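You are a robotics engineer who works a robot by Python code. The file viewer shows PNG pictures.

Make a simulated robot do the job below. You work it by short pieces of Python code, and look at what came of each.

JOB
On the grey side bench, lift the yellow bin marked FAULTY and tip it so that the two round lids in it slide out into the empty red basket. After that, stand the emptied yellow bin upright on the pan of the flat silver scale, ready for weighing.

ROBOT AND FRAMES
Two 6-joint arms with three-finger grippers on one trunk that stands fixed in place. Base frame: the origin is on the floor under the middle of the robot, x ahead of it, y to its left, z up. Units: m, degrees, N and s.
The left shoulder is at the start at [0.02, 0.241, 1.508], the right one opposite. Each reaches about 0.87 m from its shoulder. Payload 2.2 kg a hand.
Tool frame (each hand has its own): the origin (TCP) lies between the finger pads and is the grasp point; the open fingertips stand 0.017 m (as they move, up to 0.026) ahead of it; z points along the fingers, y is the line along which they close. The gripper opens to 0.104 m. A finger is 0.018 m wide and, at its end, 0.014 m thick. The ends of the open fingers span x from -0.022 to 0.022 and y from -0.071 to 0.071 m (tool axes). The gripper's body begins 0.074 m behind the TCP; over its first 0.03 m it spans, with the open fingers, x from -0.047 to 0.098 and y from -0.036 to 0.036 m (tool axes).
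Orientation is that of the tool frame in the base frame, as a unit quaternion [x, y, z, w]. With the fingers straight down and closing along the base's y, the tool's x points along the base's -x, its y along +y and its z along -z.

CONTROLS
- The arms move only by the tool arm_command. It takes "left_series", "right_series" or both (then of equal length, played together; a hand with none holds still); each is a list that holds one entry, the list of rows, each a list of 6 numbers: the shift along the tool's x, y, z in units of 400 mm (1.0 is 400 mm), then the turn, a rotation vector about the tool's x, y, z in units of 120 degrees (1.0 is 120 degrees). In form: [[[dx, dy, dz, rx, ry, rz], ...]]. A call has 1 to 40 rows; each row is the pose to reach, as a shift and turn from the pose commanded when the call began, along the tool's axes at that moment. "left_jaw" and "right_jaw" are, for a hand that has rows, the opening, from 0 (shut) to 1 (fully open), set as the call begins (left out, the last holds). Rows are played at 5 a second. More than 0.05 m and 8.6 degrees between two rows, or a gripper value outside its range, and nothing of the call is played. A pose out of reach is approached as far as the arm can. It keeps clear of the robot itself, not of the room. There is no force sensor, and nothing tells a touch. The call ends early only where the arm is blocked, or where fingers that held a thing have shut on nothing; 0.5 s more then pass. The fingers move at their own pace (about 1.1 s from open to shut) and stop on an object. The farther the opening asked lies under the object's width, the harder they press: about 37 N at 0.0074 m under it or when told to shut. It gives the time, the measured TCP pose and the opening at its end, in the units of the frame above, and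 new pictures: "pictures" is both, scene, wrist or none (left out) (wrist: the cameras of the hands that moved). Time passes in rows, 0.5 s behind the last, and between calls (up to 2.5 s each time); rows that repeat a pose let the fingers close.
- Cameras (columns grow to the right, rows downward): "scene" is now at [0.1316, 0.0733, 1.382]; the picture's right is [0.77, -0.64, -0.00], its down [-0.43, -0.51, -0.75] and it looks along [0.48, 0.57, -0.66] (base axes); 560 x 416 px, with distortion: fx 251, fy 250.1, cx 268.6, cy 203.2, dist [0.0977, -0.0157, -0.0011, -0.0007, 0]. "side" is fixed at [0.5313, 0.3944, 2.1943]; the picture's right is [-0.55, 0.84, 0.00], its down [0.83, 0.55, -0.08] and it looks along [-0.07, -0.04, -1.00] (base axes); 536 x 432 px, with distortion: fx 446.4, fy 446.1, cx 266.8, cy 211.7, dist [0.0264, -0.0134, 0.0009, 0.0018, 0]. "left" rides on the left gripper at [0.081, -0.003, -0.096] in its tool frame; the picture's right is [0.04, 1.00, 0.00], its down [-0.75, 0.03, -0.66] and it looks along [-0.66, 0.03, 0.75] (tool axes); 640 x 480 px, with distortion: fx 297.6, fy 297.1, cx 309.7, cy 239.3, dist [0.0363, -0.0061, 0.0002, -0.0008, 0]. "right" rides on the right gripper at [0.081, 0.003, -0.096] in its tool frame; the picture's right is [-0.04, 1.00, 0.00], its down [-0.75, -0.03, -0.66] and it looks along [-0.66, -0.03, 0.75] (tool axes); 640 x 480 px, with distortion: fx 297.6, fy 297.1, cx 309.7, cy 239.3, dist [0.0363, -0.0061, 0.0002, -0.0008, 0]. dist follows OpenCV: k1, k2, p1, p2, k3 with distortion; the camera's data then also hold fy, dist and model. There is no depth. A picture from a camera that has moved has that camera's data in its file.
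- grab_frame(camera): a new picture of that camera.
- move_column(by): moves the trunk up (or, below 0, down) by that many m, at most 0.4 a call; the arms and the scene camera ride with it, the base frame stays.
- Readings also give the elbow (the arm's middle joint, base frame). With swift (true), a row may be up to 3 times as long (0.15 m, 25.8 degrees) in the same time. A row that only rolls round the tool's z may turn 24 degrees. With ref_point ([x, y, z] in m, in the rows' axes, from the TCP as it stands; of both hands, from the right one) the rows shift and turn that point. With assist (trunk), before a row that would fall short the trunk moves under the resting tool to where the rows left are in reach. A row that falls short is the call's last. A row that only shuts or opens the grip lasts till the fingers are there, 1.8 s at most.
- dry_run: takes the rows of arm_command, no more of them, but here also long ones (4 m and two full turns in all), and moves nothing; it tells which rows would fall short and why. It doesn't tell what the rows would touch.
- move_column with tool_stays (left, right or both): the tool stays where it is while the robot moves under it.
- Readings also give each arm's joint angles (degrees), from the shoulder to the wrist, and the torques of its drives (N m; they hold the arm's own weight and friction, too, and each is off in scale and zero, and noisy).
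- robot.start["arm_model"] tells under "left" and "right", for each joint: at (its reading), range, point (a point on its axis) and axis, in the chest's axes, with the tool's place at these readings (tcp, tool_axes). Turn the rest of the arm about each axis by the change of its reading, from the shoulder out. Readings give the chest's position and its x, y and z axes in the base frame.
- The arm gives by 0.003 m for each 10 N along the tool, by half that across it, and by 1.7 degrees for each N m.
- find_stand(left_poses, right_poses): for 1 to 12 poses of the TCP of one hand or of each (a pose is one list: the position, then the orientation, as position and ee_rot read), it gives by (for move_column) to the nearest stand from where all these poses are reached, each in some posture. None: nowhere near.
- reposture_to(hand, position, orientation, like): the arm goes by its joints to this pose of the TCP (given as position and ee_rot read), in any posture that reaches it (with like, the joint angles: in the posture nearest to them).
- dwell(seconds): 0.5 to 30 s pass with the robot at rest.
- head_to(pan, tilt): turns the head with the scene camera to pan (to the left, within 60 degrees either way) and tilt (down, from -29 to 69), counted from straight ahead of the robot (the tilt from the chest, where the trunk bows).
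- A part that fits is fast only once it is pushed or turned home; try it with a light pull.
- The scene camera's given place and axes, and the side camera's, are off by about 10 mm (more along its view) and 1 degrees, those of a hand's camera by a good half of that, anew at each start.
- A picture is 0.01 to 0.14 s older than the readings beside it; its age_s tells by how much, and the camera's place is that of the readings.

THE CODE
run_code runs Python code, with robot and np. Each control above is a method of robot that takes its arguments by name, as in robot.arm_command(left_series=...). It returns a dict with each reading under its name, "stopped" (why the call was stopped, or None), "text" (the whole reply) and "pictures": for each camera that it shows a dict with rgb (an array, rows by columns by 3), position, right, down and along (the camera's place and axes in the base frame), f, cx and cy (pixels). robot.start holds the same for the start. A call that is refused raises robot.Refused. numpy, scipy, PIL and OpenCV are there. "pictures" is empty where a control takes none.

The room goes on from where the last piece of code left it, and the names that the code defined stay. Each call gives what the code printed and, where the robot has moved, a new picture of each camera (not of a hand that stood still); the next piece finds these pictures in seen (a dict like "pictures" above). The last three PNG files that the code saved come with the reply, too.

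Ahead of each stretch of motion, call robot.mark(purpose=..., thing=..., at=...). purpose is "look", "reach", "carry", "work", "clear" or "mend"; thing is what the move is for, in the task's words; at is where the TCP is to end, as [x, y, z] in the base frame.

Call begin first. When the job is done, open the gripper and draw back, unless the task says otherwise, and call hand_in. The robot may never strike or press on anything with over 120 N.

Request:
begin()

```text
The code runs in /workdir/runs/start0.
clock: 0.0
left_position: [0.4377, 0.479, 1.3657]
left_ee_rot: [0.0, 1.0, 0.0, 0.0]
left_opening: 0.1039
left_joint angles: [-24.9, 135.1, 0.0, 96.7, 132.6, -60.4, 5.5]
left_joint torques: [13.42, 11.68, -0.51, -5.15, -0.07, -0.06, -0.04]
left_elbow: [0.1507, 0.4809, 1.7168]
right_position: [0.5156, -0.2405, 1.1163]
right_ee_rot: [0.0, 1.0, 0.0, 0.0]
right_opening: 0.1039
right_joint angles: [29.3, 0.0, 0.0, 85.5, 0.0, -114.8, 0.0]
right_joint torques: [23.9, -0.41, 1.18, 9.19, -0.03, 0.03, -0.35]
right_elbow: [0.2153, -0.2401, 1.2248]
trunk travel left (down, up): [-0.7, 0.042]
chest position: [-0.0001, 0.0001, 1.5086]
chest axes: [[1.0, 0.0, -0.0008], [0.0, 1.0, -0.0002], [0.0008, 0.0002, 1.0]]
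head pan, tilt: [50.1, 41.5]
at 0 s; pictures: scene, right, left, side
```

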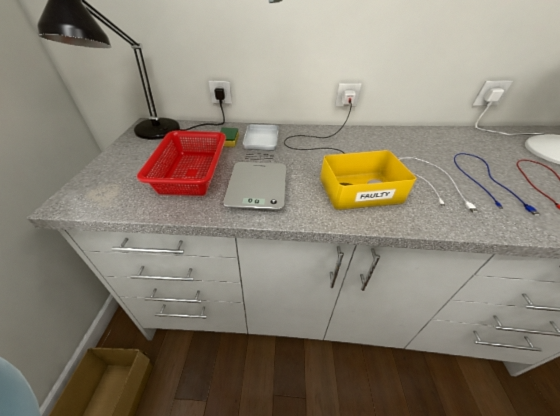

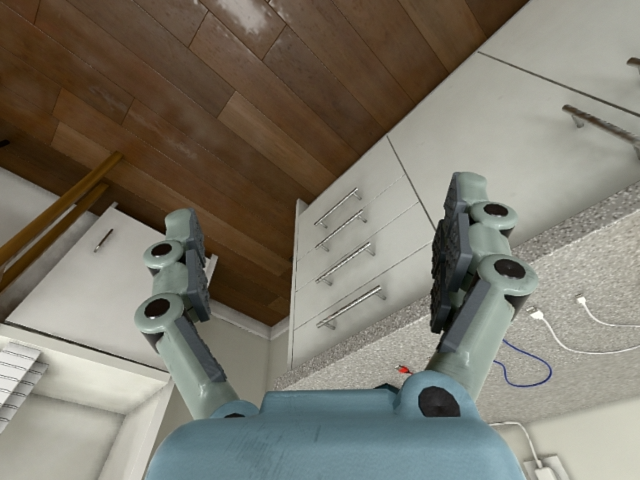

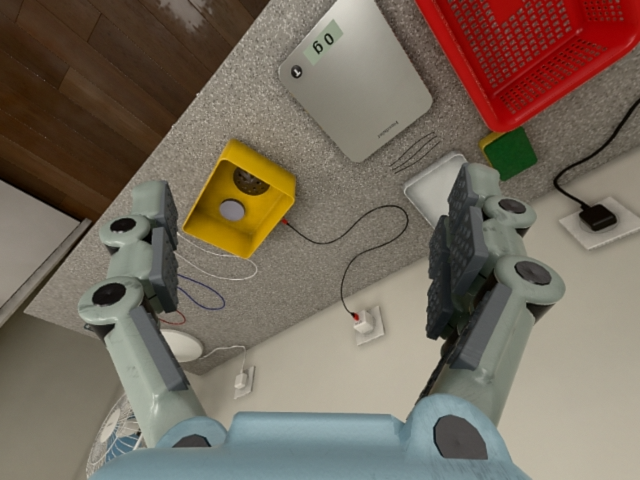

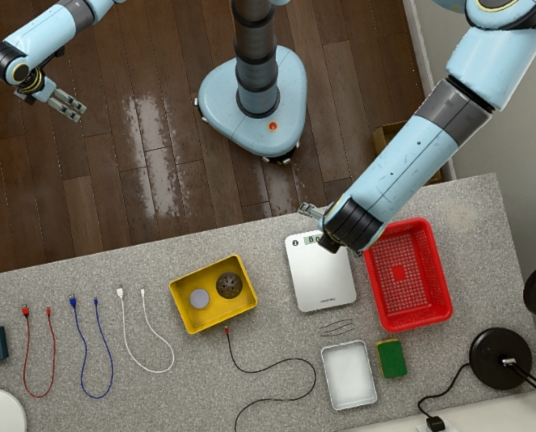

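```python
import numpy as np, cv2
from PIL import Image
S=robot.start
print(S.keys())
for k,v in S['pictures'].items():
    print(k,{a:(b if a!='rgb' else b.shape) for a,b in v.items()})
print(S['arm_model'])
def crop(p,box,sc,name):
    im=Image.fromarray(p['rgb']).crop(box); im=im.resize((im.width*sc,im.height*sc),Image.BICUBIC); im.save(name)
P=S['pictures']
crop(P['side'],(150,200,470,420),4,'a.png')
crop(P['scene'],(120,110,440,240),4,'b.png')
crop(P['left'],(160,0,640,300),3,'c.png')
```

```text
dict_keys(['stopped', 'text', 'clock', 'left_position', 'left_ee_rot', 'left_opening', 'left_joint angles', 'left_joint torques', 'left_elbow', 'right_position', 'right_ee_rot', 'right_opening', 'right_joint angles', 'right_joint torques', 'right_elbow', 'trunk travel left (down, up)', 'chest position', 'chest axes', 'head pan, tilt', 'pictures', 'arm_model'])
scene {'position': array([0.1316, 0.0733, 1.382 ]), 'right': array([ 7.675e-01, -6.411e-01, -2.000e-04]), 'down': array([-0.4254, -0.509 , -0.7483]), 'along': array([ 0.4796,  0.5744, -0.6634]), 'f': 251.0, 'cx': 268.6, 'cy': 203.2, 'fy': 250.1, 'dist': array([ 0.0977, -0.0157, -0.0011, -0.0007,  0.    ]), 'model': 'radial', 'age_s': 0.047, 'rgb': (416, 560, 3)}
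right {'position': array([ 0.434 , -0.2378,  1.2125]), 'right': array([3.920e-02, 9.992e-01, 3.000e-04]), 'down': array([ 0.7542, -0.0298,  0.6559]), 'along': array([ 0.6555, -0.0255, -0.7548]), 'f': 297.6, 'cx': 309.7, 'cy': 239.3, 'fy': 297.1, 'dist': array([ 0.0363, -0.0061,  0.0002, -0.0008,  0.    ]), 'model': 'radial', 'age_s': 0.02, 'rgb': (480, 640, 3)}
left {'position': array([0.3571, 0.4751, 1.4619]), 'right': array([-4.000e-02,  9.992e-01, -2.000e-04]), 'down': array([0.7543, 0.0303, 0.6559]), 'along': array([ 0.6554,  0.0261, -0.7549]), 'f': 297.6, 'cx': 309.7, 'cy': 239.3, 'fy': 297.1, 'dist': array([ 0.0363, -0.0061,  0.0002, -0.0008,  0.    ]), 'model': 'radial', 'age_s': 0.044, 'rgb': (480, 640, 3)}
side {'position': array([0.5313, 0.3944, 2.1943]), 'right': array([-0.5484,  0.8362,  0.    ]), 'down': array([ 0.8334,  0.5465, -0.0821]), 'along': array([-0.0687, -0.045 , -0.9966]), 'f': 446.4, 'cx': 266.8, 'cy': 211.7, 'fy': 446.1, 'dist': array([ 0.0264, -0.0134,  0.0009,  0.0018,  0.    ]), 'model': 'radial', 'age_s': 0.088, 'rgb': (432, 536, 3)}
{'left': {'at': [-24.86, 135.14, 0.0, 96.75, 132.62, -60.42, 5.49], 'range': [[-66.0, 170.0], [-23.0, 147.0], [0.0, 0.0], [2.0, 144.0], [-164.0, 164.0], [-115.0, 115.0], [-172.0, 172.0]], 'point': [[0.0194, 0.17, 0.0003], [0.0194, 0.241, 0.0003], [0.0501, 0.3136, 0.0665], [0.1492, 0.483, 0.2083], [0.2493, 0.4959, 0.1763], [0.4359, 0.4781, 0.0702], [0.436, 0.4781, 0.0152]], 'axis': [[0.0, -1.0, -0.0002], [0.9075, 0.0001, -0.4201], [0.0, 0.0, 0.0], [-0.2963, 0.709, -0.64], [-0.8662, 0.0828, 0.4927], [-0.0954, -0.9954, -0.0006], [-0.001, -0.0005, 1.0]], 'slides': [False, False, False, False, False, False, False], 'tcp': [0.4361, 0.4782, -0.142], 'tool_axes': [[-1.0, -0.0003, -0.001], [-0.0003, 1.0, 0.0005], [0.001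, 0.0005, -1.0]]}, 'right': {'at': [29.32, 0.0, 0.0, 85.53, 0.0, -114.82, 0.0], 'range': [[-66.0, 170.0], [-23.0, 147.0], [0.0, 0.0], [2.0, 144.0], [-164.0, 164.0], [-115.0, 115.0], [-172.0, 172.0]], 'point': [[0.0194, -0.1704, 0.0002], [0.0194, -0.2414, 0.0002], [0.0699, -0.2414, -0.0895], [0.2141, -0.2414, -0.284], [0.3189, -0.2414, -0.269], [0.5143, -0.2414, -0.1784], [0.5144, -0.2414, -0.2334]], 'axis': [[0.0, -1.0, -0.0002], [-0.8717, 0.0001, -0.49], [0.0, 0.0, 0.0], [0.0, -1.0, -0.0002], [0.9072, -0.0001, 0.4206], [0.0, -1.0, -0.0001], [0.0009, 0.0001, -1.0]], 'slides': [False, False, False, False, False, False, False], 'tcp': [0.5145, -0.2414, -0.3906], 'tool_axes': [[-1.0, 0.0001, -0.0009], [0.0001, 1.0, 0.0001], [0.0009, 0.0001, -1.0]]}}
at 0 s; pictures: a.png, b.png, c.png
```

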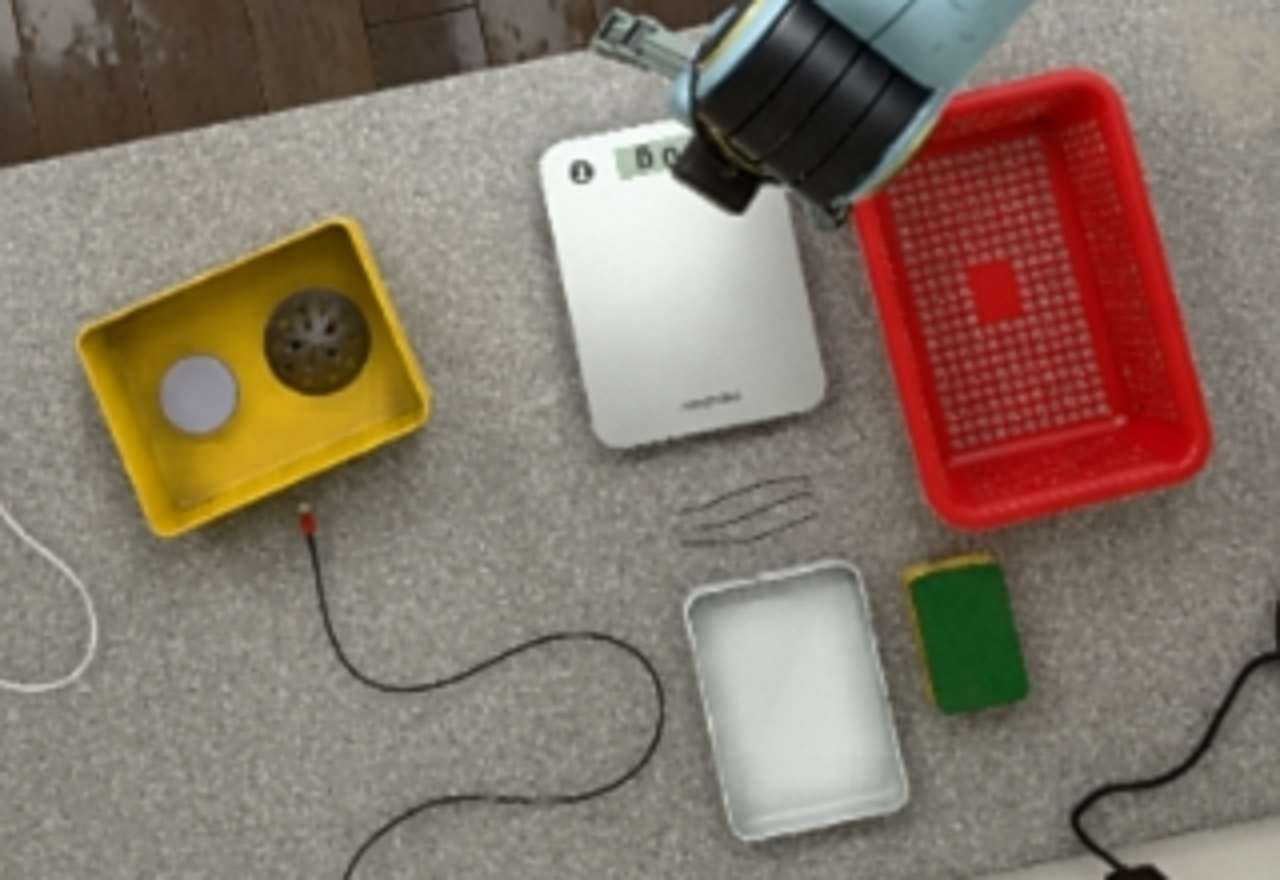

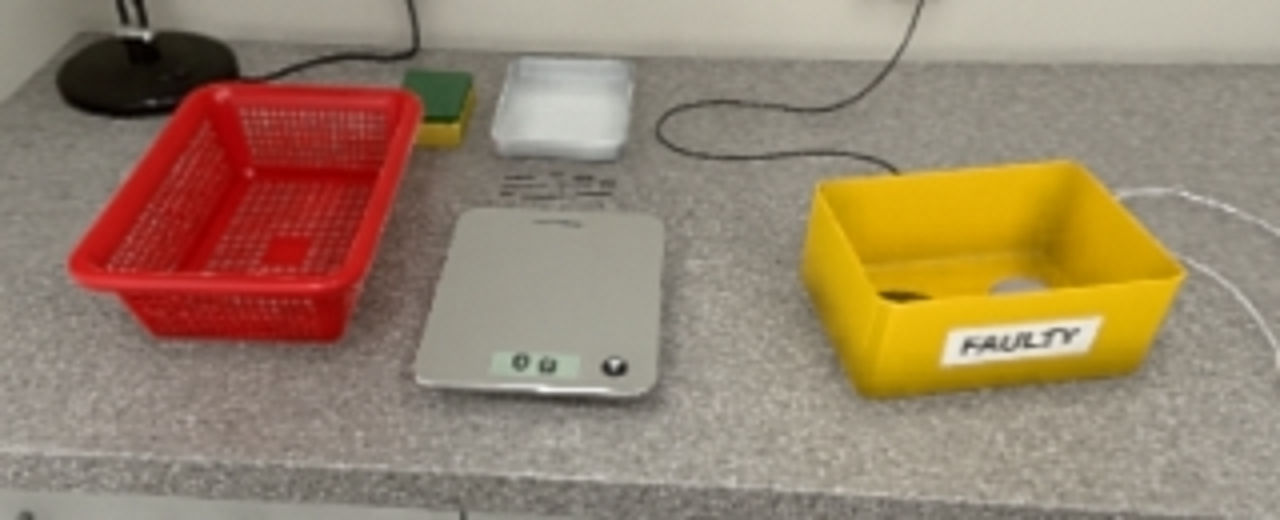

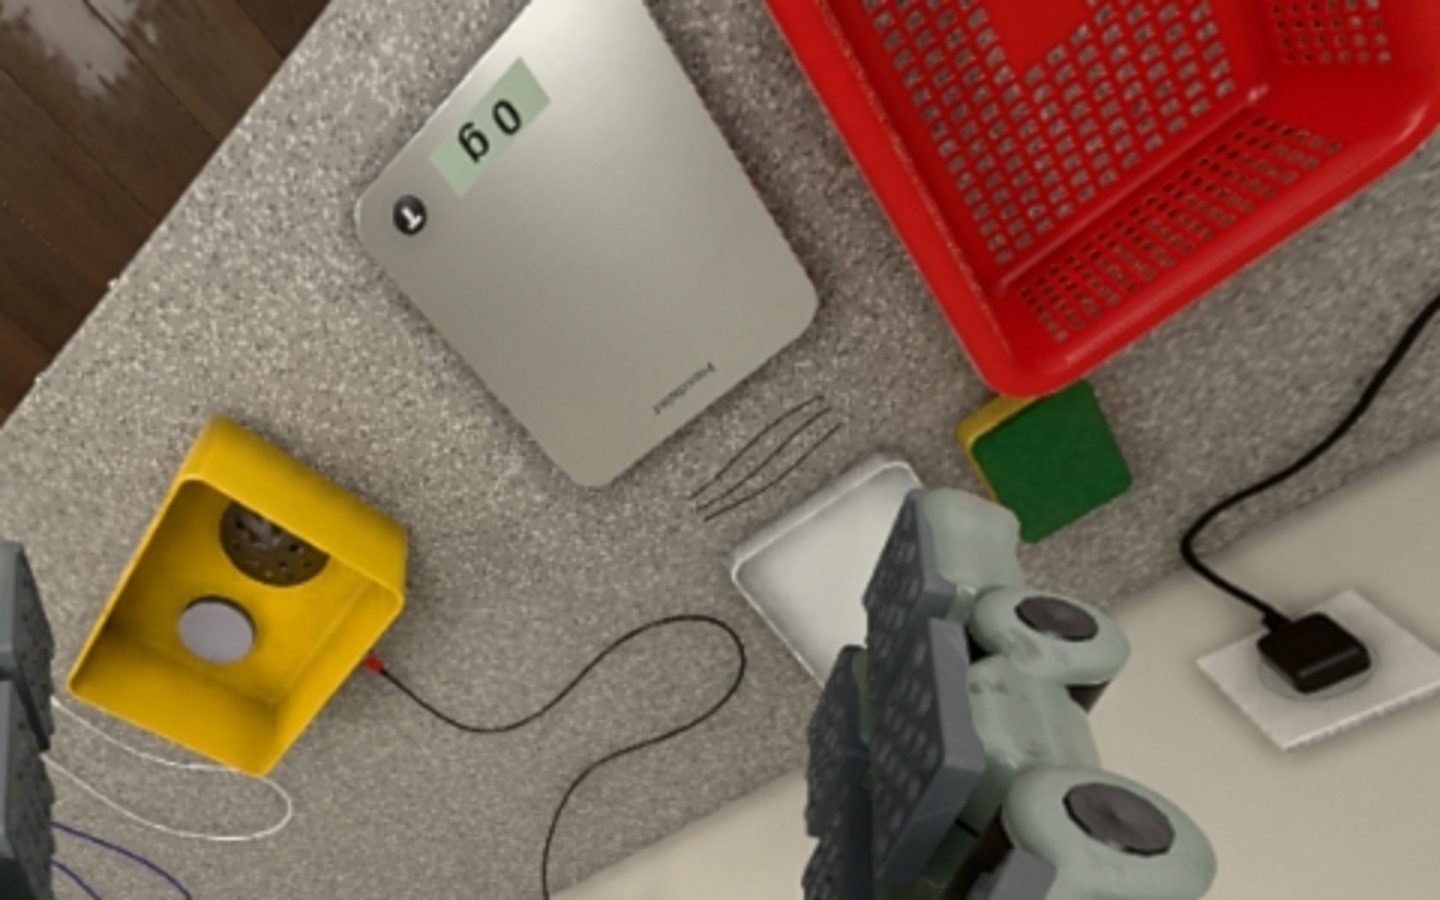

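```python
from scipy.spatial.transform import Rotation as R
def K(p): return np.array([[p['f'],0,p['cx']],[0,p.get('fy',p['f']),p['cy']],[0,0,1.]])
def ray(p,uv):
    n=cv2.undistortPoints(np.array([[uv]],float),K(p),np.array(p['dist'],float))[0,0]
    d=n[0]*np.array(p['right'])+n[1]*np.array(p['down'])+np.array(p['along'])
    return np.array(p['position'],float),d/np.linalg.norm(d)
def proj(p,X):
    X=np.atleast_2d(X)-p['position']
    c=np.stack([X@p['right'],X@p['down'],X@p['along']],1)
    return cv2.projectPoints(c,np.zeros(3),np.zeros(3),K(p),np.array(p['dist'],float))[0][:,0]
def tri(obs):
    A=np.zeros((3,3));b=np.zeros(3);rs=[ray(p,uv) for p,uv in obs]
    for o,d in rs:
        M=np.eye(3)-np.outer(d,d);A+=M;b+=M@o
    X=np.linalg.solve(A,b)
    return X,[round(float(np.linalg.norm(np.cross(X-o,d))),4) for o,d in rs]
def onz(p,uv,z):
    o,d=ray(p,uv);return o+d*(z-o[2])/d[2]
def un(c,box,sc): return (box[0]+(c[0]+.5)/sc-.5, box[1]+(c[1]+.5)/sc-.5)
sd=lambda c:(P['side'],un(c,(150,200),4)); sn=lambda c:(P['scene'],un(c,(120,110),4)); lf=lambda c:(P['left'],un(c,(160,0),3))
np.set_printoptions(precision=4,suppress=True)
pts={'A':[sd((347,215)),sn((878,305)),lf((182,473))],
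'B':[sd((432,418)),sn((818,183)),lf((405,597))],
'C':[sd((160,540)),sn((1075,160)),lf((262,777))],
'D':[sd((76,337)),sn((1187,272)),lf((66,690))],
'Abot':[sn((866,397)),lf((219,415))],
'button':[sd((581,172)),sn((614,367)),lf((408,215))],
'logo':[sd((711,402)),sn((557,223)),lf((686,388))],
'sc_far_r':[sd((603,450)),sn((665,212)),lf((590,495))],
'sc_far_l':[sd((832,405)),sn((463,207)),lf((826,308))],
'sc_near_r':[sd((537,147)),sn((657,392)),lf((348,215))],
'bk_far_r':[sd((945,535)),sn((420,88)),lf((1005,410))],
'bk_far_l':[sd((1220,470)),sn((200,82))],
'bk_near_l':[sd((1110,62)),sn((62,283))],
'bk_ctr':[sd((996,290)),sn((288,252))],
'bk_botfar_l':[sd((1120,422)),sn((248,175)),lf((1260,92))],
'lid1':[sd((199,395)),lf((216,630))],
'lid2':[sd((317,342)),lf((273,535))],
'sponge':[sd((1028,697)),sn((405,70)),lf((1133,483))],
'plug':[sd((307,520)),lf((372,664))],
}
X={}
for k,o in pts.items():
    X[k],e=tri(o);print(k,X[k],e, [tri([o[i],o[j]])[0] for i,j in ((0,1),(0,2),(1,2))] if len(o)==3 else '')
for a,b in ('AB','BC','CD','DA'):print(a,b,np.linalg.norm(X[a]-X[b]),np.degrees(np.arctan2(*(X[b]-X[a])[1::-1])))
```

```text
A [0.5839 0.3374 1.0015] [0.0044, 0.0046, 0.0003] [array([0.5841, 0.3376, 1.0013]), array([0.5872, 0.3341, 0.994 ]), array([0.5808, 0.339 , 1.0038])]
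B [0.6638 0.458  0.9999] [0.0047, 0.0027, 0.0033] [array([0.6645, 0.4569, 1.0021]), array([0.6686, 0.457 , 0.9866]), array([0.6599, 0.459 , 1.0026])]
C [0.8261 0.3547 0.9998] [0.0073, 0.0053, 0.0048] [array([0.8264, 0.3537, 1.0037]), array([0.8349, 0.3504, 0.9837]), array([0.8169, 0.3572, 1.0049])]
D [0.7476 0.2343 1.0019] [0.0068, 0.0051, 0.0049] [array([0.7486, 0.2339, 1.0054]), array([0.7552, 0.2271, 0.9847]), array([0.7395, 0.238 , 1.0068])]
Abot [0.587  0.3398 0.92  ] [0.0026, 0.0026] 
button [0.4703 0.4557 0.9342] [0.0057, 0.0029, 0.0031] [array([0.4712, 0.4544, 0.9357]), array([0.4734, 0.4547, 0.9044]), array([0.4677, 0.4574, 0.9361])]
logo [0.5533 0.6197 0.9333] [0.0079, 0.0049, 0.003] [array([0.5537, 0.6178, 0.9345]), array([0.5574, 0.6208, 0.9203]), array([0.5502, 0.6222, 0.9347])]
sc_far_r [0.6235 0.5726 0.9371] [0.0056, 0.0023, 0.0042] [array([0.6245, 0.5706, 0.9392]), array([0.6279, 0.5742, 0.9213]), array([0.6203, 0.5737, 0.9393])]
sc_far_l [0.5083 0.6892 0.9324] [0.007, 0.0041, 0.0031] [array([0.5097, 0.6884, 0.933 ]), array([0.5116, 0.6925, 0.917 ]), array([0.5042, 0.6892, 0.9355])]
sc_near_r [0.4738 0.4213 0.9324] [0.0059, 0.0021, 0.0063] [array([0.4748, 0.4179, 0.9366]), array([0.4761, 0.4197, 0.8954]), array([0.4726, 0.4242, 0.9325])]
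bk_far_r [0.5384 0.7805 0.9915] [0.0074, 0.008, 0.0034] [array([0.5393, 0.7823, 0.9923]), array([0.5441, 0.7852, 0.975 ]), array([0.5299, 0.773 , 1.    ])]
bk_far_l [0.4034 0.9107 0.9892] [0.0074, 0.0074] 
bk_near_l [0.2143 0.7091 0.9816] [0.0028, 0.0028] 
bk_ctr [0.3779 0.7452 0.9157] [0.0048, 0.0048] 
bk_botfar_l [0.4061 0.8678 0.9208] [0.0091, 0.0062, 0.0043] [array([0.4065, 0.8655, 0.9199]), array([0.4091, 0.8595, 0.934 ]), array([0.4044, 0.8773, 0.9159])]
lid1 [0.755  0.3131 0.9087] [0.0016, 0.0016] 
lid2 [0.6791 0.3616 0.8975] [0.0009, 0.0009] 
sponge [0.5965 0.9017 0.948 ] [0.0117, 0.0108, 0.001] [array([0.5969, 0.9014, 0.9483]), array([0.6022, 0.9019, 0.9416]), array([0.589 , 0.9001, 0.9529])]
plug [0.7864 0.4275 0.9035] [0.0034, 0.0034] 
A B 0.1446875105892493 56.46297949033872
B C 0.19234278349961637 -32.48023636487858
C D 0.14368588058959827 -123.10070746673266
D A 0.19345814907444062 147.81339870518642
at 0 s; pictures: none, as the robot has not moved
```

```python
crop(P['side'],(160,240,270,345),10,'a.png')
crop(P['scene'],(310,140,425,220),10,'b.png')
crop(P['left'],(170,130,310,270),8,'c.png')
AM=S['arm_model']['left']
JI=[0,1,3,4,5,6]
lo=np.array([AM['range'][i][0] for i in JI]);hi=np.array([AM['range'][i][1] for i in JI])
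def fk(q,chest=np.array([0,0,1.5086]),full=False):
    Rm=np.eye(3);t=np.zeros(3);ps=[]
    for qi,i in zip(q,JI):
        a=np.array(AM['axis'][i]);a=a/np.linalg.norm(a);p=np.array(AM['point'][i])
        ps.append(Rm@p+t+chest)
        Ri=R.from_rotvec(a*np.radians(qi-AM['at'][i])).as_matrix()
        t=t+Rm@(p-Ri@p);Rm=Rm@Ri
    pos=Rm@np.array(AM['tcp'])+t+chest;Ro=Rm@np.array(AM['tool_axes']).T
    return (pos,Ro,ps) if full else (pos,Ro)
from scipy.optimize import least_squares
def ik(pos,Ro,q0,ch=1.5086):
    def f(q):
        p,r=fk(q,np.array([0,0,ch]));return np.r_[p-pos,0.2*R.from_matrix(r@Ro.T).as_rotvec()]
    s=least_squares(f,np.clip(q0,lo+1e-3,hi-1e-3),bounds=(lo,hi),x_scale=50,max_nfev=60)
    return s.x,np.linalg.norm(s.fun)
def ikall(pos,Ro,ch,n=25):
    rng=np.random.default_rng(0);out=[]
    for _ in range(n):
        q,e=ik(pos,Ro,rng.uniform(lo,hi),ch)
        if e<1e-3 and not any(np.abs(q-o).max()<2 for o in out):out.append(q)
    return out
def frame(xh,tilt):
    # tool z down, x along xh; tilt>0 leans the hand's body toward -x
    xh=np.array([xh[0],xh[1],0.]);xh/=np.linalg.norm(xh);z=np.array([0,0,-1.]);y=np.cross(z,xh)
    return np.stack([xh,y,z],1)@R.from_euler('y',tilt,degrees=True).as_matrix()
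uAD=(X['D']-X['A']);uAD[2]=0;uAD/=np.linalg.norm(uAD)
g=(X['A']+X['D'])/2;g[2]=0.975
for nm,Ro in (('xD30',frame(uAD,30)),('xA15',frame(-uAD,-15)),('xA20',frame(-uAD,-20))):
    print(nm,Ro[:,2],robot.find_stand(left_poses=[list(g)+list(R.from_matrix(Ro).as_quat())])['text'])
    for ch in (1.42,1.35):
        print(ch,[q.round(0) for q in ikall(g,Ro,ch,12)])
print('lamp',tri([(P['scene'],(75,40)),(P['side'],(553,292))]))
```

```text
xD30 [ 0.4232 -0.2663 -0.866 ] by: -0.4
1.42 [array([  40.,   10.,   50., -152.,   68.,  -42.]), array([ 40.,  10.,  50.,  28., -68., 138.])]
1.35 [array([  41.,   11.,   62., -153.,   79.,  -37.]), array([ 41.,  11.,  62.,  27., -79., 143.])]
xA15 [ 0.219  -0.1379 -0.9659] by: -0.3
1.42 [array([ 52.,   7.,  33.,  14., -74., -40.])]
1.35 [array([ 51.,   7.,  48.,  14., -87., -37.])]
xA20 [ 0.2895 -0.1822 -0.9397] by: -0.3
1.42 [array([  47.,    8.,   41., -162.,   73.,  140.]), array([ 47.,   8.,  41.,  18., -73., -40.])]
1.35 [array([  47.,    9.,   54., -162.,   85.,  143.]), array([ 47.,   9.,  54.,  18., -85., -37.])]
lamp (array([0.2658, 0.9478, 1.2402]), [0.0126, 0.0126])
at 0 s; pictures: scene, side, a.png, b.png, c.png
```

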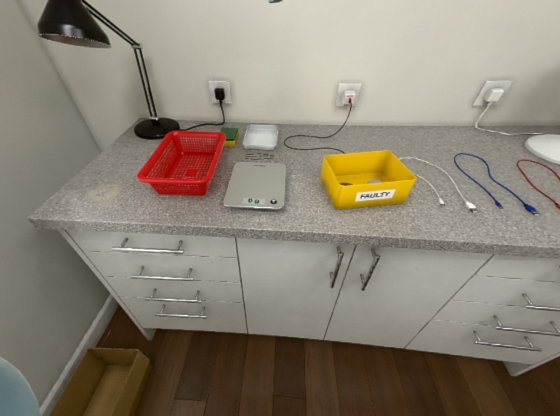

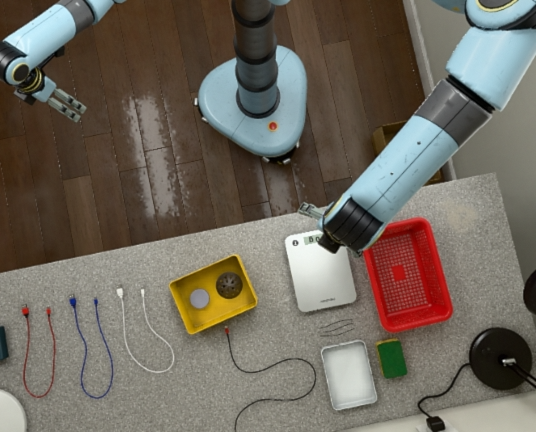

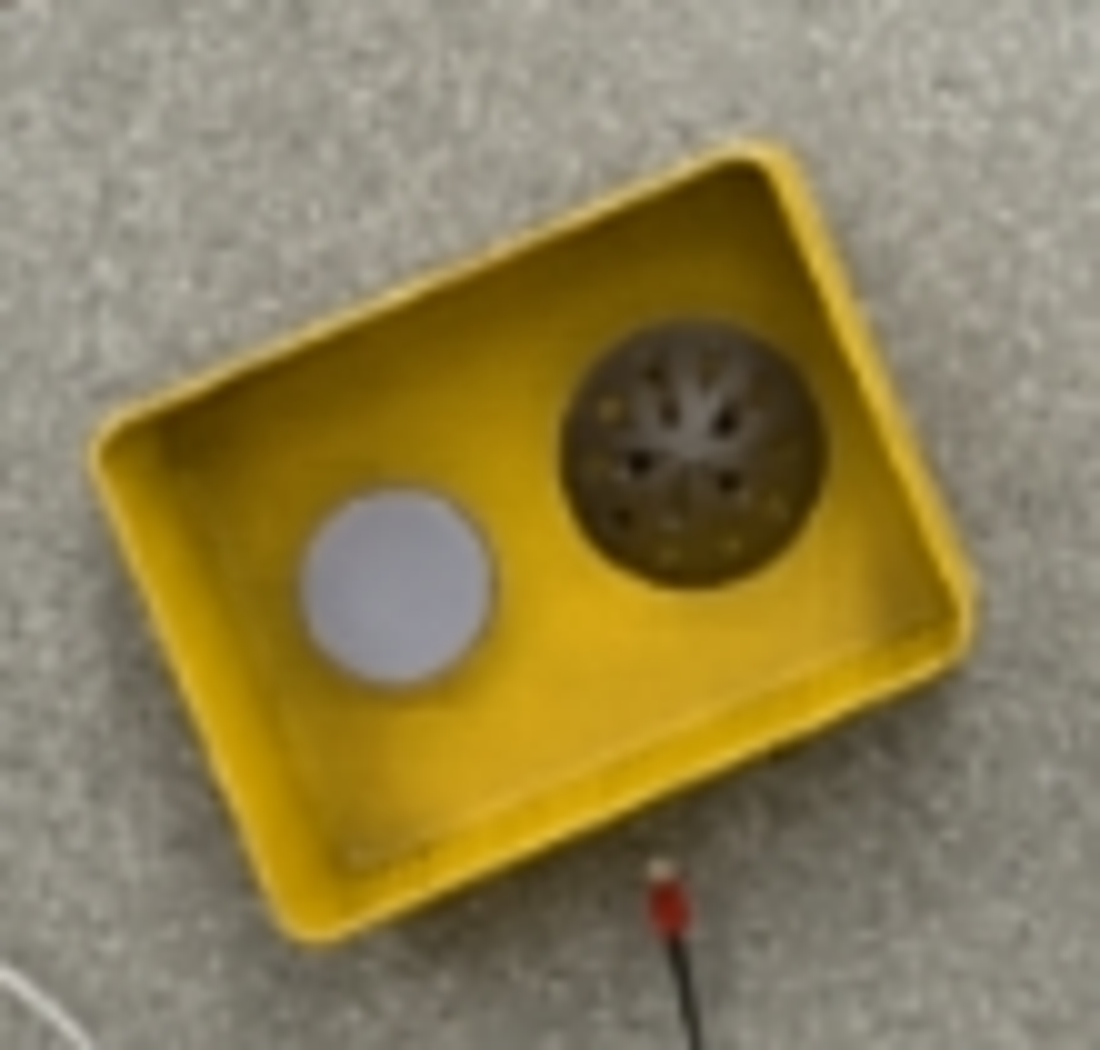

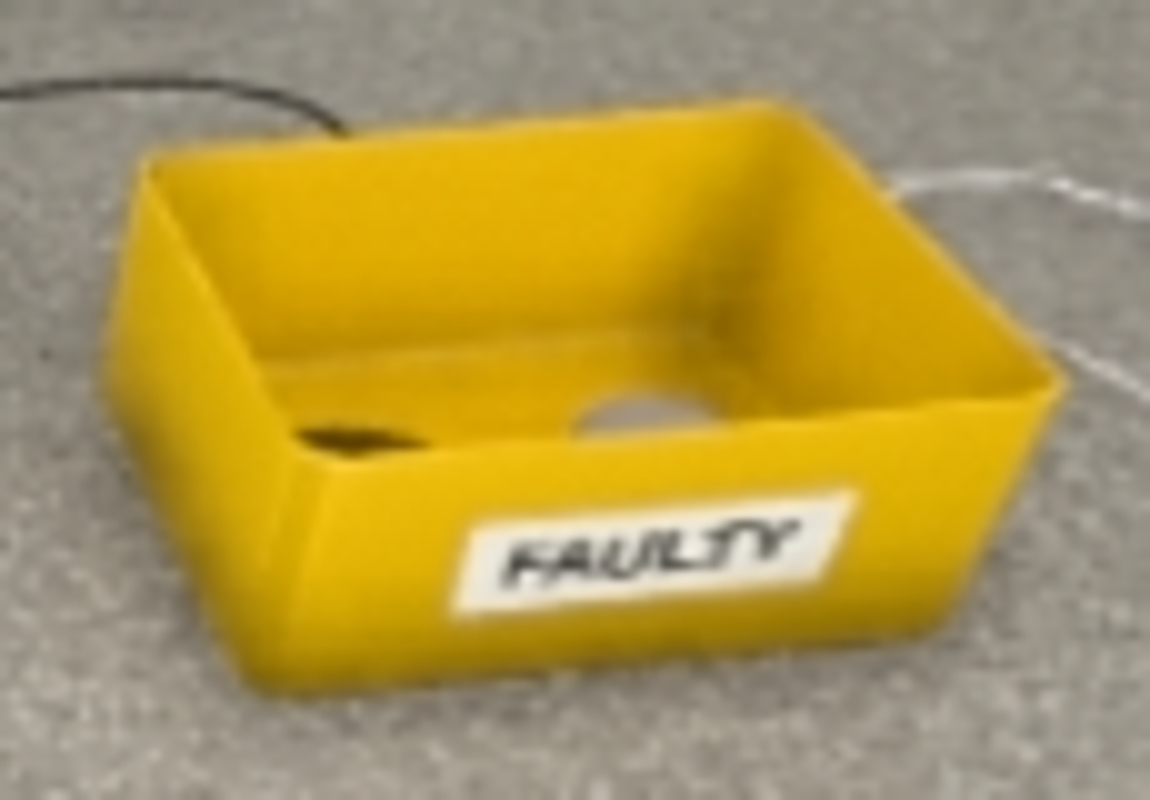

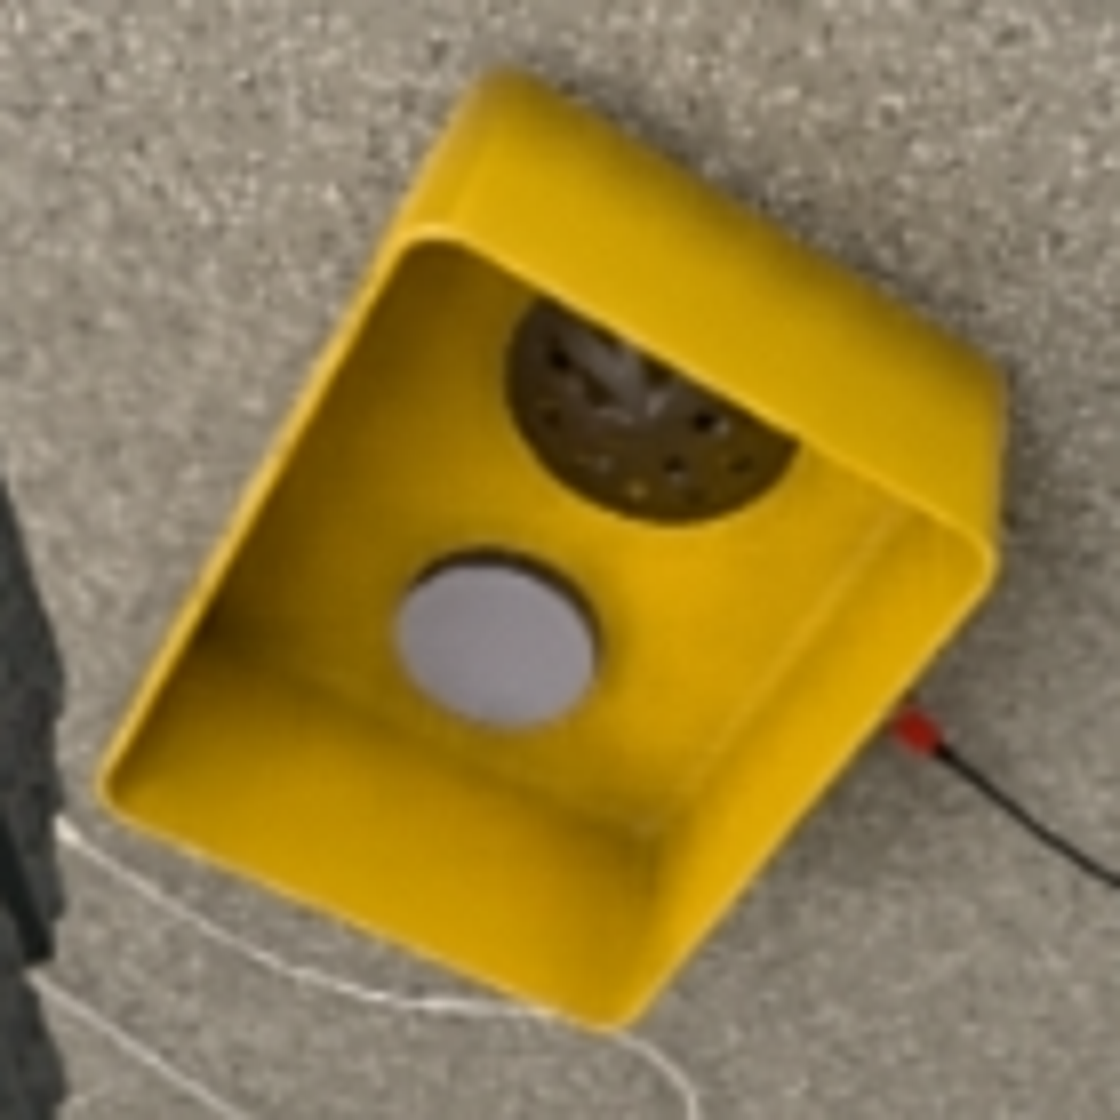

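```python
def rows_from(p0,R0,poses):
    return [[*(R0.T@(p-p0)/0.4),*(np.degrees(R.from_matrix(R0.T@Ro).as_rotvec())/120)] for p,Ro in poses]
def fl(rows): return [[[float(x) for x in r] for r in rows]]
p0=np.array(S['left_position']);R0=R.from_quat(S['left_ee_rot']).as_matrix()
def pose7(p,Ro): return [float(x) for x in list(p)+list(R.from_matrix(Ro).as_quat())]
for nm,Ro in (('xD30',frame(uAD,30)),('xA20',frame(-uAD,-20))):
  for dz in (0,0.05,0.1,0.2):
    p=g+[0,0,dz]
    print(nm,dz,robot.find_stand(left_poses=[pose7(p,Ro)])['text'],'|',robot.dry_run(left_series=fl(rows_from(p0,R0,[(p,Ro)])))['text'])
    print([q.round(0) for q in ikall(p,Ro,1.5086,10)])
```

```text
xD30 0 by: -0.4 | left hand would fall short: row 1 (row 1: joint 2, 4 at its end (1 is at the shoulder); short by 0.356 m and 107.0 degrees; another posture of the arm reaches the last pose; with assist the robot looks for a place from which the rows are in reach)
[]
xD30 0.05 by: -0.3 | left hand would fall short: row 1 (row 1: joint 2, 4 at its end (1 is at the shoulder); short by 0.326 m and 107.0 degrees; another posture of the arm reaches the last pose; with assist the robot looks for a place from which the rows are in reach)
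[array([  42.,   10.,   40., -151.,   61.,  -46.]), array([ 42.,  10.,  40.,  29., -61., 134.])]
xD30 0.1 by: -0.3 | left hand would fall short: row 1 (row 1: joint 2, 4 at its end (1 is at the shoulder); short by 0.297 m and 106.0 degrees; another posture of the arm reaches the last pose; with assist the robot looks for a place from which the rows are in reach)
[array([  40.,   10.,   53., -153.,   70.,  -41.]), array([ 40.,  10.,  53.,  27., -70., 139.])]
xD30 0.2 by: -0.1 | left hand would fall short: row 1 (row 1: joint 2, 4 at its end (1 is at the shoulder); short by 0.249 m and 104.0 degrees; another posture of the arm reaches the last pose; with assist the robot looks for a place from which the rows are in reach)
[array([  42.,   12.,   67., -153.,   85.,  -35.]), array([ 42.,  12.,  67.,  27., -85., 145.])]
xA20 0 by: -0.3 | left hand would fall short: row 1 (row 1: joint 2 at its end (1 is at the shoulder); short by 0.366 m and 27.0 degrees; the last pose is in reach with the trunk moved by -0.15 m; with assist the robot looks for a place from which the rows are in reach)
[]
xA20 0.05 by: -0.3 | left hand would fall short: row 1 (row 1: joint 2 at its end (1 is at the shoulder); short by 0.336 m and 27.0 degrees; another posture of the arm reaches the last pose; with assist the robot looks for a place from which the rows are in reach)
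[array([  51.,    7.,   27., -161.,   63.,  136.]), array([ 51.,   7.,  27.,  19., -63., -44.])]
xA20 0.1 by: -0.3 | left hand would fall short: row 1 (row 1: joint 2 at its end (1 is at the shoulder); short by 0.309 m and 28.0 degrees; another posture of the arm reaches the last pose; with assist the robot looks for a place from which the rows are in reach)
[array([  47.,    8.,   43., -162.,   75.,  140.]), array([ 47.,   8.,  43.,  18., -75., -40.])]
xA20 0.2 by: -0.1 | left hand would fall short: row 1 (row 1: joint 2 at its end (1 is at the shoulder); short by 0.263 m and 28.0 degrees; another posture of the arm reaches the last pose; with assist the robot looks for a place from which the rows are in reach)
[array([  49.,    9.,   58., -162.,   91.,  145.]), array([ 49.,   9.,  58.,  18., -91., -35.])]
at 0 s; pictures: scene, side
```

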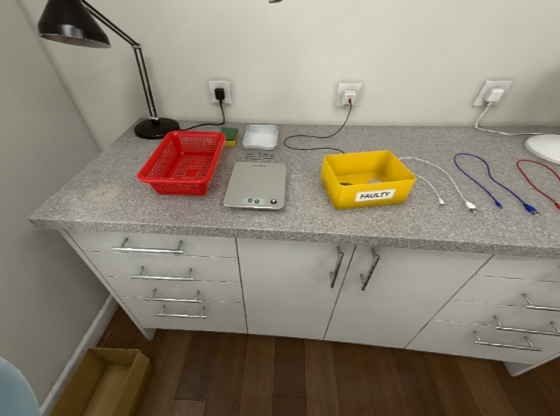

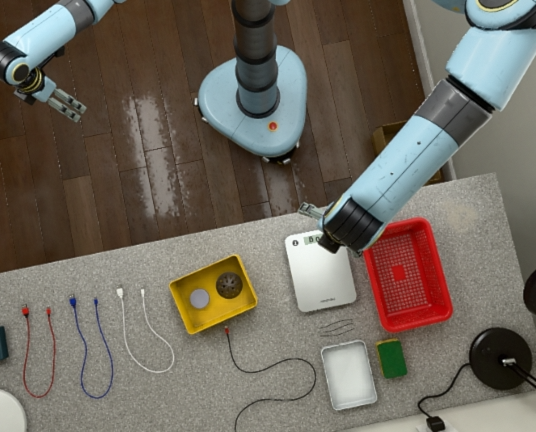

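```python
def Rz(a): return R.from_euler('z',a,degrees=True).as_matrix()
def Ry(a): return R.from_euler('y',a,degrees=True).as_matrix()
bc=(X['A']+X['B']+X['C']+X['D'])/4; byaw=-32.6
Rg=frame([-1,0],-20); tg=np.array([-0.012,-0.072,-0.024])   # tool in bin frame
def tool(c,Rb): return c+Rb@tg, Rb@Rg
kc=np.array([0.377,0.745,0.99]);kyaw=-44
e1=Rz(kyaw)[:,0];e2=Rz(kyaw)[:,1];ez=np.array([0,0,1.])
lip=np.array([0.099,0,0])
def pour(t,u,z):
    Rb=Rz(kyaw)@Ry(t);L=kc+e1*u;L=np.array([L[0],L[1],z]);return tool(L-Rb@lip,Rb)
path=[('pre',tool(bc+[0,0,.09],Rz(byaw))),('grasp',tool(bc,Rz(byaw))),('lift',tool(bc+[0,0,.1],Rz(byaw))),
('p15',pour(15,.32,1.11)),('p35',pour(35,.16,1.10)),('p55',pour(55,.04,1.08)),('p75',pour(75,-.03,1.05)),('p90',pour(90,-.04,1.025)),('p110',pour(110,-.04,1.015)),('p130',pour(130,-.04,1.015)),('p145',pour(145,-.04,1.04)),
('above',tool(np.array([0.50,0.565,1.10]),Rz(kyaw))),('place',tool(np.array([0.50,0.565,1.02]),Rz(kyaw))),('away',tool(np.array([0.46,0.53,1.16]),Rz(kyaw)))]
for ch in (1.40,1.36,1.31):
    q=np.array([47,9,54,18,-85,-37.]);print(ch)
    for n,(p,Ro) in path:
        q,e=ik(p,Ro,q,ch);ps=fk(q,np.array([0,0,ch]),True)[2];print(' ',n,p.round(3),q.round(0),round(e,4),'elb',ps[2].round(2),'wr',ps[4].round(2))
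print(robot.find_stand(left_poses=[pose7(*x) for n,x in path[1:13]])['text'])
crop(P['side'],(0,30,110,140),8,'a.png')
```

```text
1.4
  pre [0.656 0.292 1.067] [ 47.  10.  62.  19. -93. -35.] 0.0 elb [0.29 0.3  1.19] wr [0.6  0.33 1.27]
  grasp [0.656 0.292 0.977] [ 45.   9.  50.  19. -79. -39.] 0.0 elb [0.28 0.3  1.18] wr [0.6  0.33 1.18]
  lift [0.656 0.292 1.077] [ 48.  10.  62.  19. -94. -35.] 0.0 elb [0.29 0.3  1.19] wr [0.6  0.33 1.28]
  p15 [0.476 0.55  1.116] [  33.   47.   78.   47. -111.  -52.] 0.0 elb [0.17 0.49 1.22] wr [0.46 0.56 1.33]
  p35 [0.367 0.655 1.144] [  21.   64.   82.   49. -115.  -56.] 0.0032 elb [0.1  0.55 1.27] wr [0.4  0.62 1.35]
  p55 [0.296 0.723 1.157] [   9.   73.   82.   42. -115.  -60.] 0.0068 elb [0.06 0.57 1.31] wr [0.37 0.64 1.33]
  p75 [0.268 0.75  1.151] [   1.   72.   84.   27. -115.  -62.] 0.0252 elb [0.05 0.57 1.3 ] wr [0.36 0.63 1.28]
  p90 [0.281 0.738 1.136] [  23.   46.   63.  -30. -115.  -85.] 0.0264 elb [0.14 0.49 1.19] wr [0.43 0.61 1.19]
  p110 [0.309 0.71  1.128] [  27.   36.   54.  -58. -115.  -87.] 0.0072 elb [0.17 0.44 1.17] wr [0.46 0.57 1.12]
  p130 [0.336 0.684 1.115] [  39.   28.   25.  -80. -114.  -75.] 0.0 elb [0.23 0.4  1.18] wr [0.48 0.55 1.04]
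  p145 [0.354 0.667 1.123] [  43.   26.   11.  -93. -115.  -71.] 0.0143 elb [0.25 0.39 1.2 ] wr [0.47 0.54 1.01]
  above [0.441 0.522 1.076] [  9.  62.  90.  76. -84. -44.] 0.0 elb [0.07 0.54 1.24] wr [0.39 0.57 1.28]
  place [0.441 0.522 0.996] [  7.  53.  82.  68. -80. -51.] 0.0 elb [0.08 0.51 1.2 ] wr [0.39 0.57 1.2 ]
  away [0.401 0.487 1.136] [-11.  90. 104.  98. -64. -33.] 0.0065 elb [0.05 0.58 1.39] wr [0.36 0.54 1.34]
1.36
  pre [0.656 0.292 1.067] [ 49.  10.  65.  19. -98. -34.] 0.0 elb [0.3  0.3  1.16] wr [0.6  0.33 1.27]
  grasp [0.656 0.292 0.977] [ 45.   9.  56.  19. -86. -37.] 0.0 elb [0.28 0.3  1.14] wr [0.6  0.33 1.18]
  lift [0.656 0.292 1.077] [ 50.  10.  65.  19. -99. -34.] 0.0 elb [0.3  0.3  1.17] wr [0.6  0.33 1.28]
  p15 [0.476 0.55  1.116] [  36.   48.   79.   48. -115.  -51.] 0.0021 elb [0.18 0.5  1.19] wr [0.46 0.56 1.33]
  p35 [0.367 0.655 1.144] [  20.   70.   85.   55. -115.  -54.] 0.0118 elb [0.09 0.56 1.26] wr [0.39 0.62 1.35]
  p55 [0.296 0.723 1.157] [   7.   80.   85.   50. -115.  -58.] 0.0107 elb [0.06 0.58 1.3 ] wr [0.37 0.64 1.33]
  p75 [0.268 0.75  1.151] [  -5.   83.   88.   41. -115.  -56.] 0.0254 elb [0.05 0.58 1.32] wr [0.36 0.62 1.28]
  p90 [0.281 0.738 1.136] [ -16.   87.   95.   37. -115.  -50.] 0.0603 elb [0.04 0.58 1.33] wr [0.35 0.59 1.25]
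  p110 [0.309 0.71  1.128] [-66. 135.  80.  84. -98. -28.] 0.0406 elb [0.25 0.49 1.43] wr [0.43 0.55 1.18]
  p130 [0.336 0.684 1.115] [ -66.  138.   87.   79. -106.  -26.] 0.0976 elb [0.26 0.47 1.44] wr [0.43 0.5  1.16]
  p145 [0.354 0.667 1.123] [ -66.  139.   90.   74. -114.  -28.] 0.1292 elb [0.27 0.47 1.44] wr [0.42 0.49 1.16]
  above [0.441 0.522 1.076] [-36. 115.  92. 134. -40. -57.] 0.0 elb [0.13 0.55 1.46] wr [0.39 0.57 1.28]
  place [0.441 0.522 0.996] [-56. 123.  86. 161. -27. -79.] 0.0 elb [0.19 0.53 1.44] wr [0.39 0.57 1.2 ]
  away [0.401 0.487 1.136] [ -4.  90. 104. 100. -71. -32.] 0.0101 elb [0.05 0.58 1.36] wr [0.36 0.54 1.34]
1.31
  pre [0.656 0.292 1.067] [  53.   10.   67.   20. -104.  -33.] 0.0 elb [0.31 0.3  1.13] wr [0.6  0.33 1.27]
  grasp [0.656 0.292 0.977] [ 47.  10.  62.  19. -93. -35.] 0.0 elb [0.29 0.3  1.1 ] wr [0.6  0.33 1.18]
  lift [0.656 0.292 1.077] [  54.   10.   67.   20. -105.  -32.] 0.0 elb [0.31 0.3  1.14] wr [0.6  0.33 1.28]
  p15 [0.476 0.55  1.116] [  37.   53.   84.   55. -115.  -47.] 0.0182 elb [0.17 0.51 1.16] wr [0.44 0.57 1.32]
  p35 [0.367 0.655 1.144] [  21.   76.   88.   63. -115.  -51.] 0.022 elb [0.08 0.57 1.24] wr [0.38 0.61 1.35]
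  p55 [0.296 0.723 1.157] [   6.   88.   86.   59. -115.  -56.] 0.0143 elb [0.05 0.58 1.3 ] wr [0.36 0.63 1.33]
  p75 [0.268 0.75  1.151] [ -31.  113.   81.   75. -100.  -46.] 0.0 elb [0.11 0.56 1.41] wr [0.39 0.63 1.27]
  p90 [0.281 0.738 1.136] [-51. 125.  78.  82. -98. -38.] 0.0 elb [0.19 0.52 1.41] wr [0.42 0.6  1.21]
  p110 [0.309 0.71  1.128] [ -66.  136.   75.   85. -103.  -33.] 0.0137 elb [0.26 0.48 1.38] wr [0.45 0.56 1.14]
  p130 [0.336 0.684 1.115] [ -66.  139.   83.   78. -111.  -29.] 0.068 elb [0.27 0.47 1.39] wr [0.44 0.51 1.12]
  p145 [0.354 0.667 1.123] [ -66.  141.   86.   74. -115.  -32.] 0.1004 elb [0.27 0.46 1.39] wr [0.44 0.49 1.12]
  above [0.441 0.522 1.076] [-26. 111.  93. 127. -49. -50.] 0.0 elb [0.1  0.56 1.41] wr [0.39 0.57 1.28]
  place [0.441 0.522 0.996] [-44. 117.  90. 142. -34. -63.] 0.0 elb [0.15 0.55 1.4 ] wr [0.39 0.57 1.2 ]
  away [0.401 0.487 1.136] [  5.  90. 104. 101. -79. -30.] 0.0099 elb [0.05 0.58 1.31] wr [0.36 0.54 1.34]
by: None
at 0 s; pictures: scene, side, a.png
```

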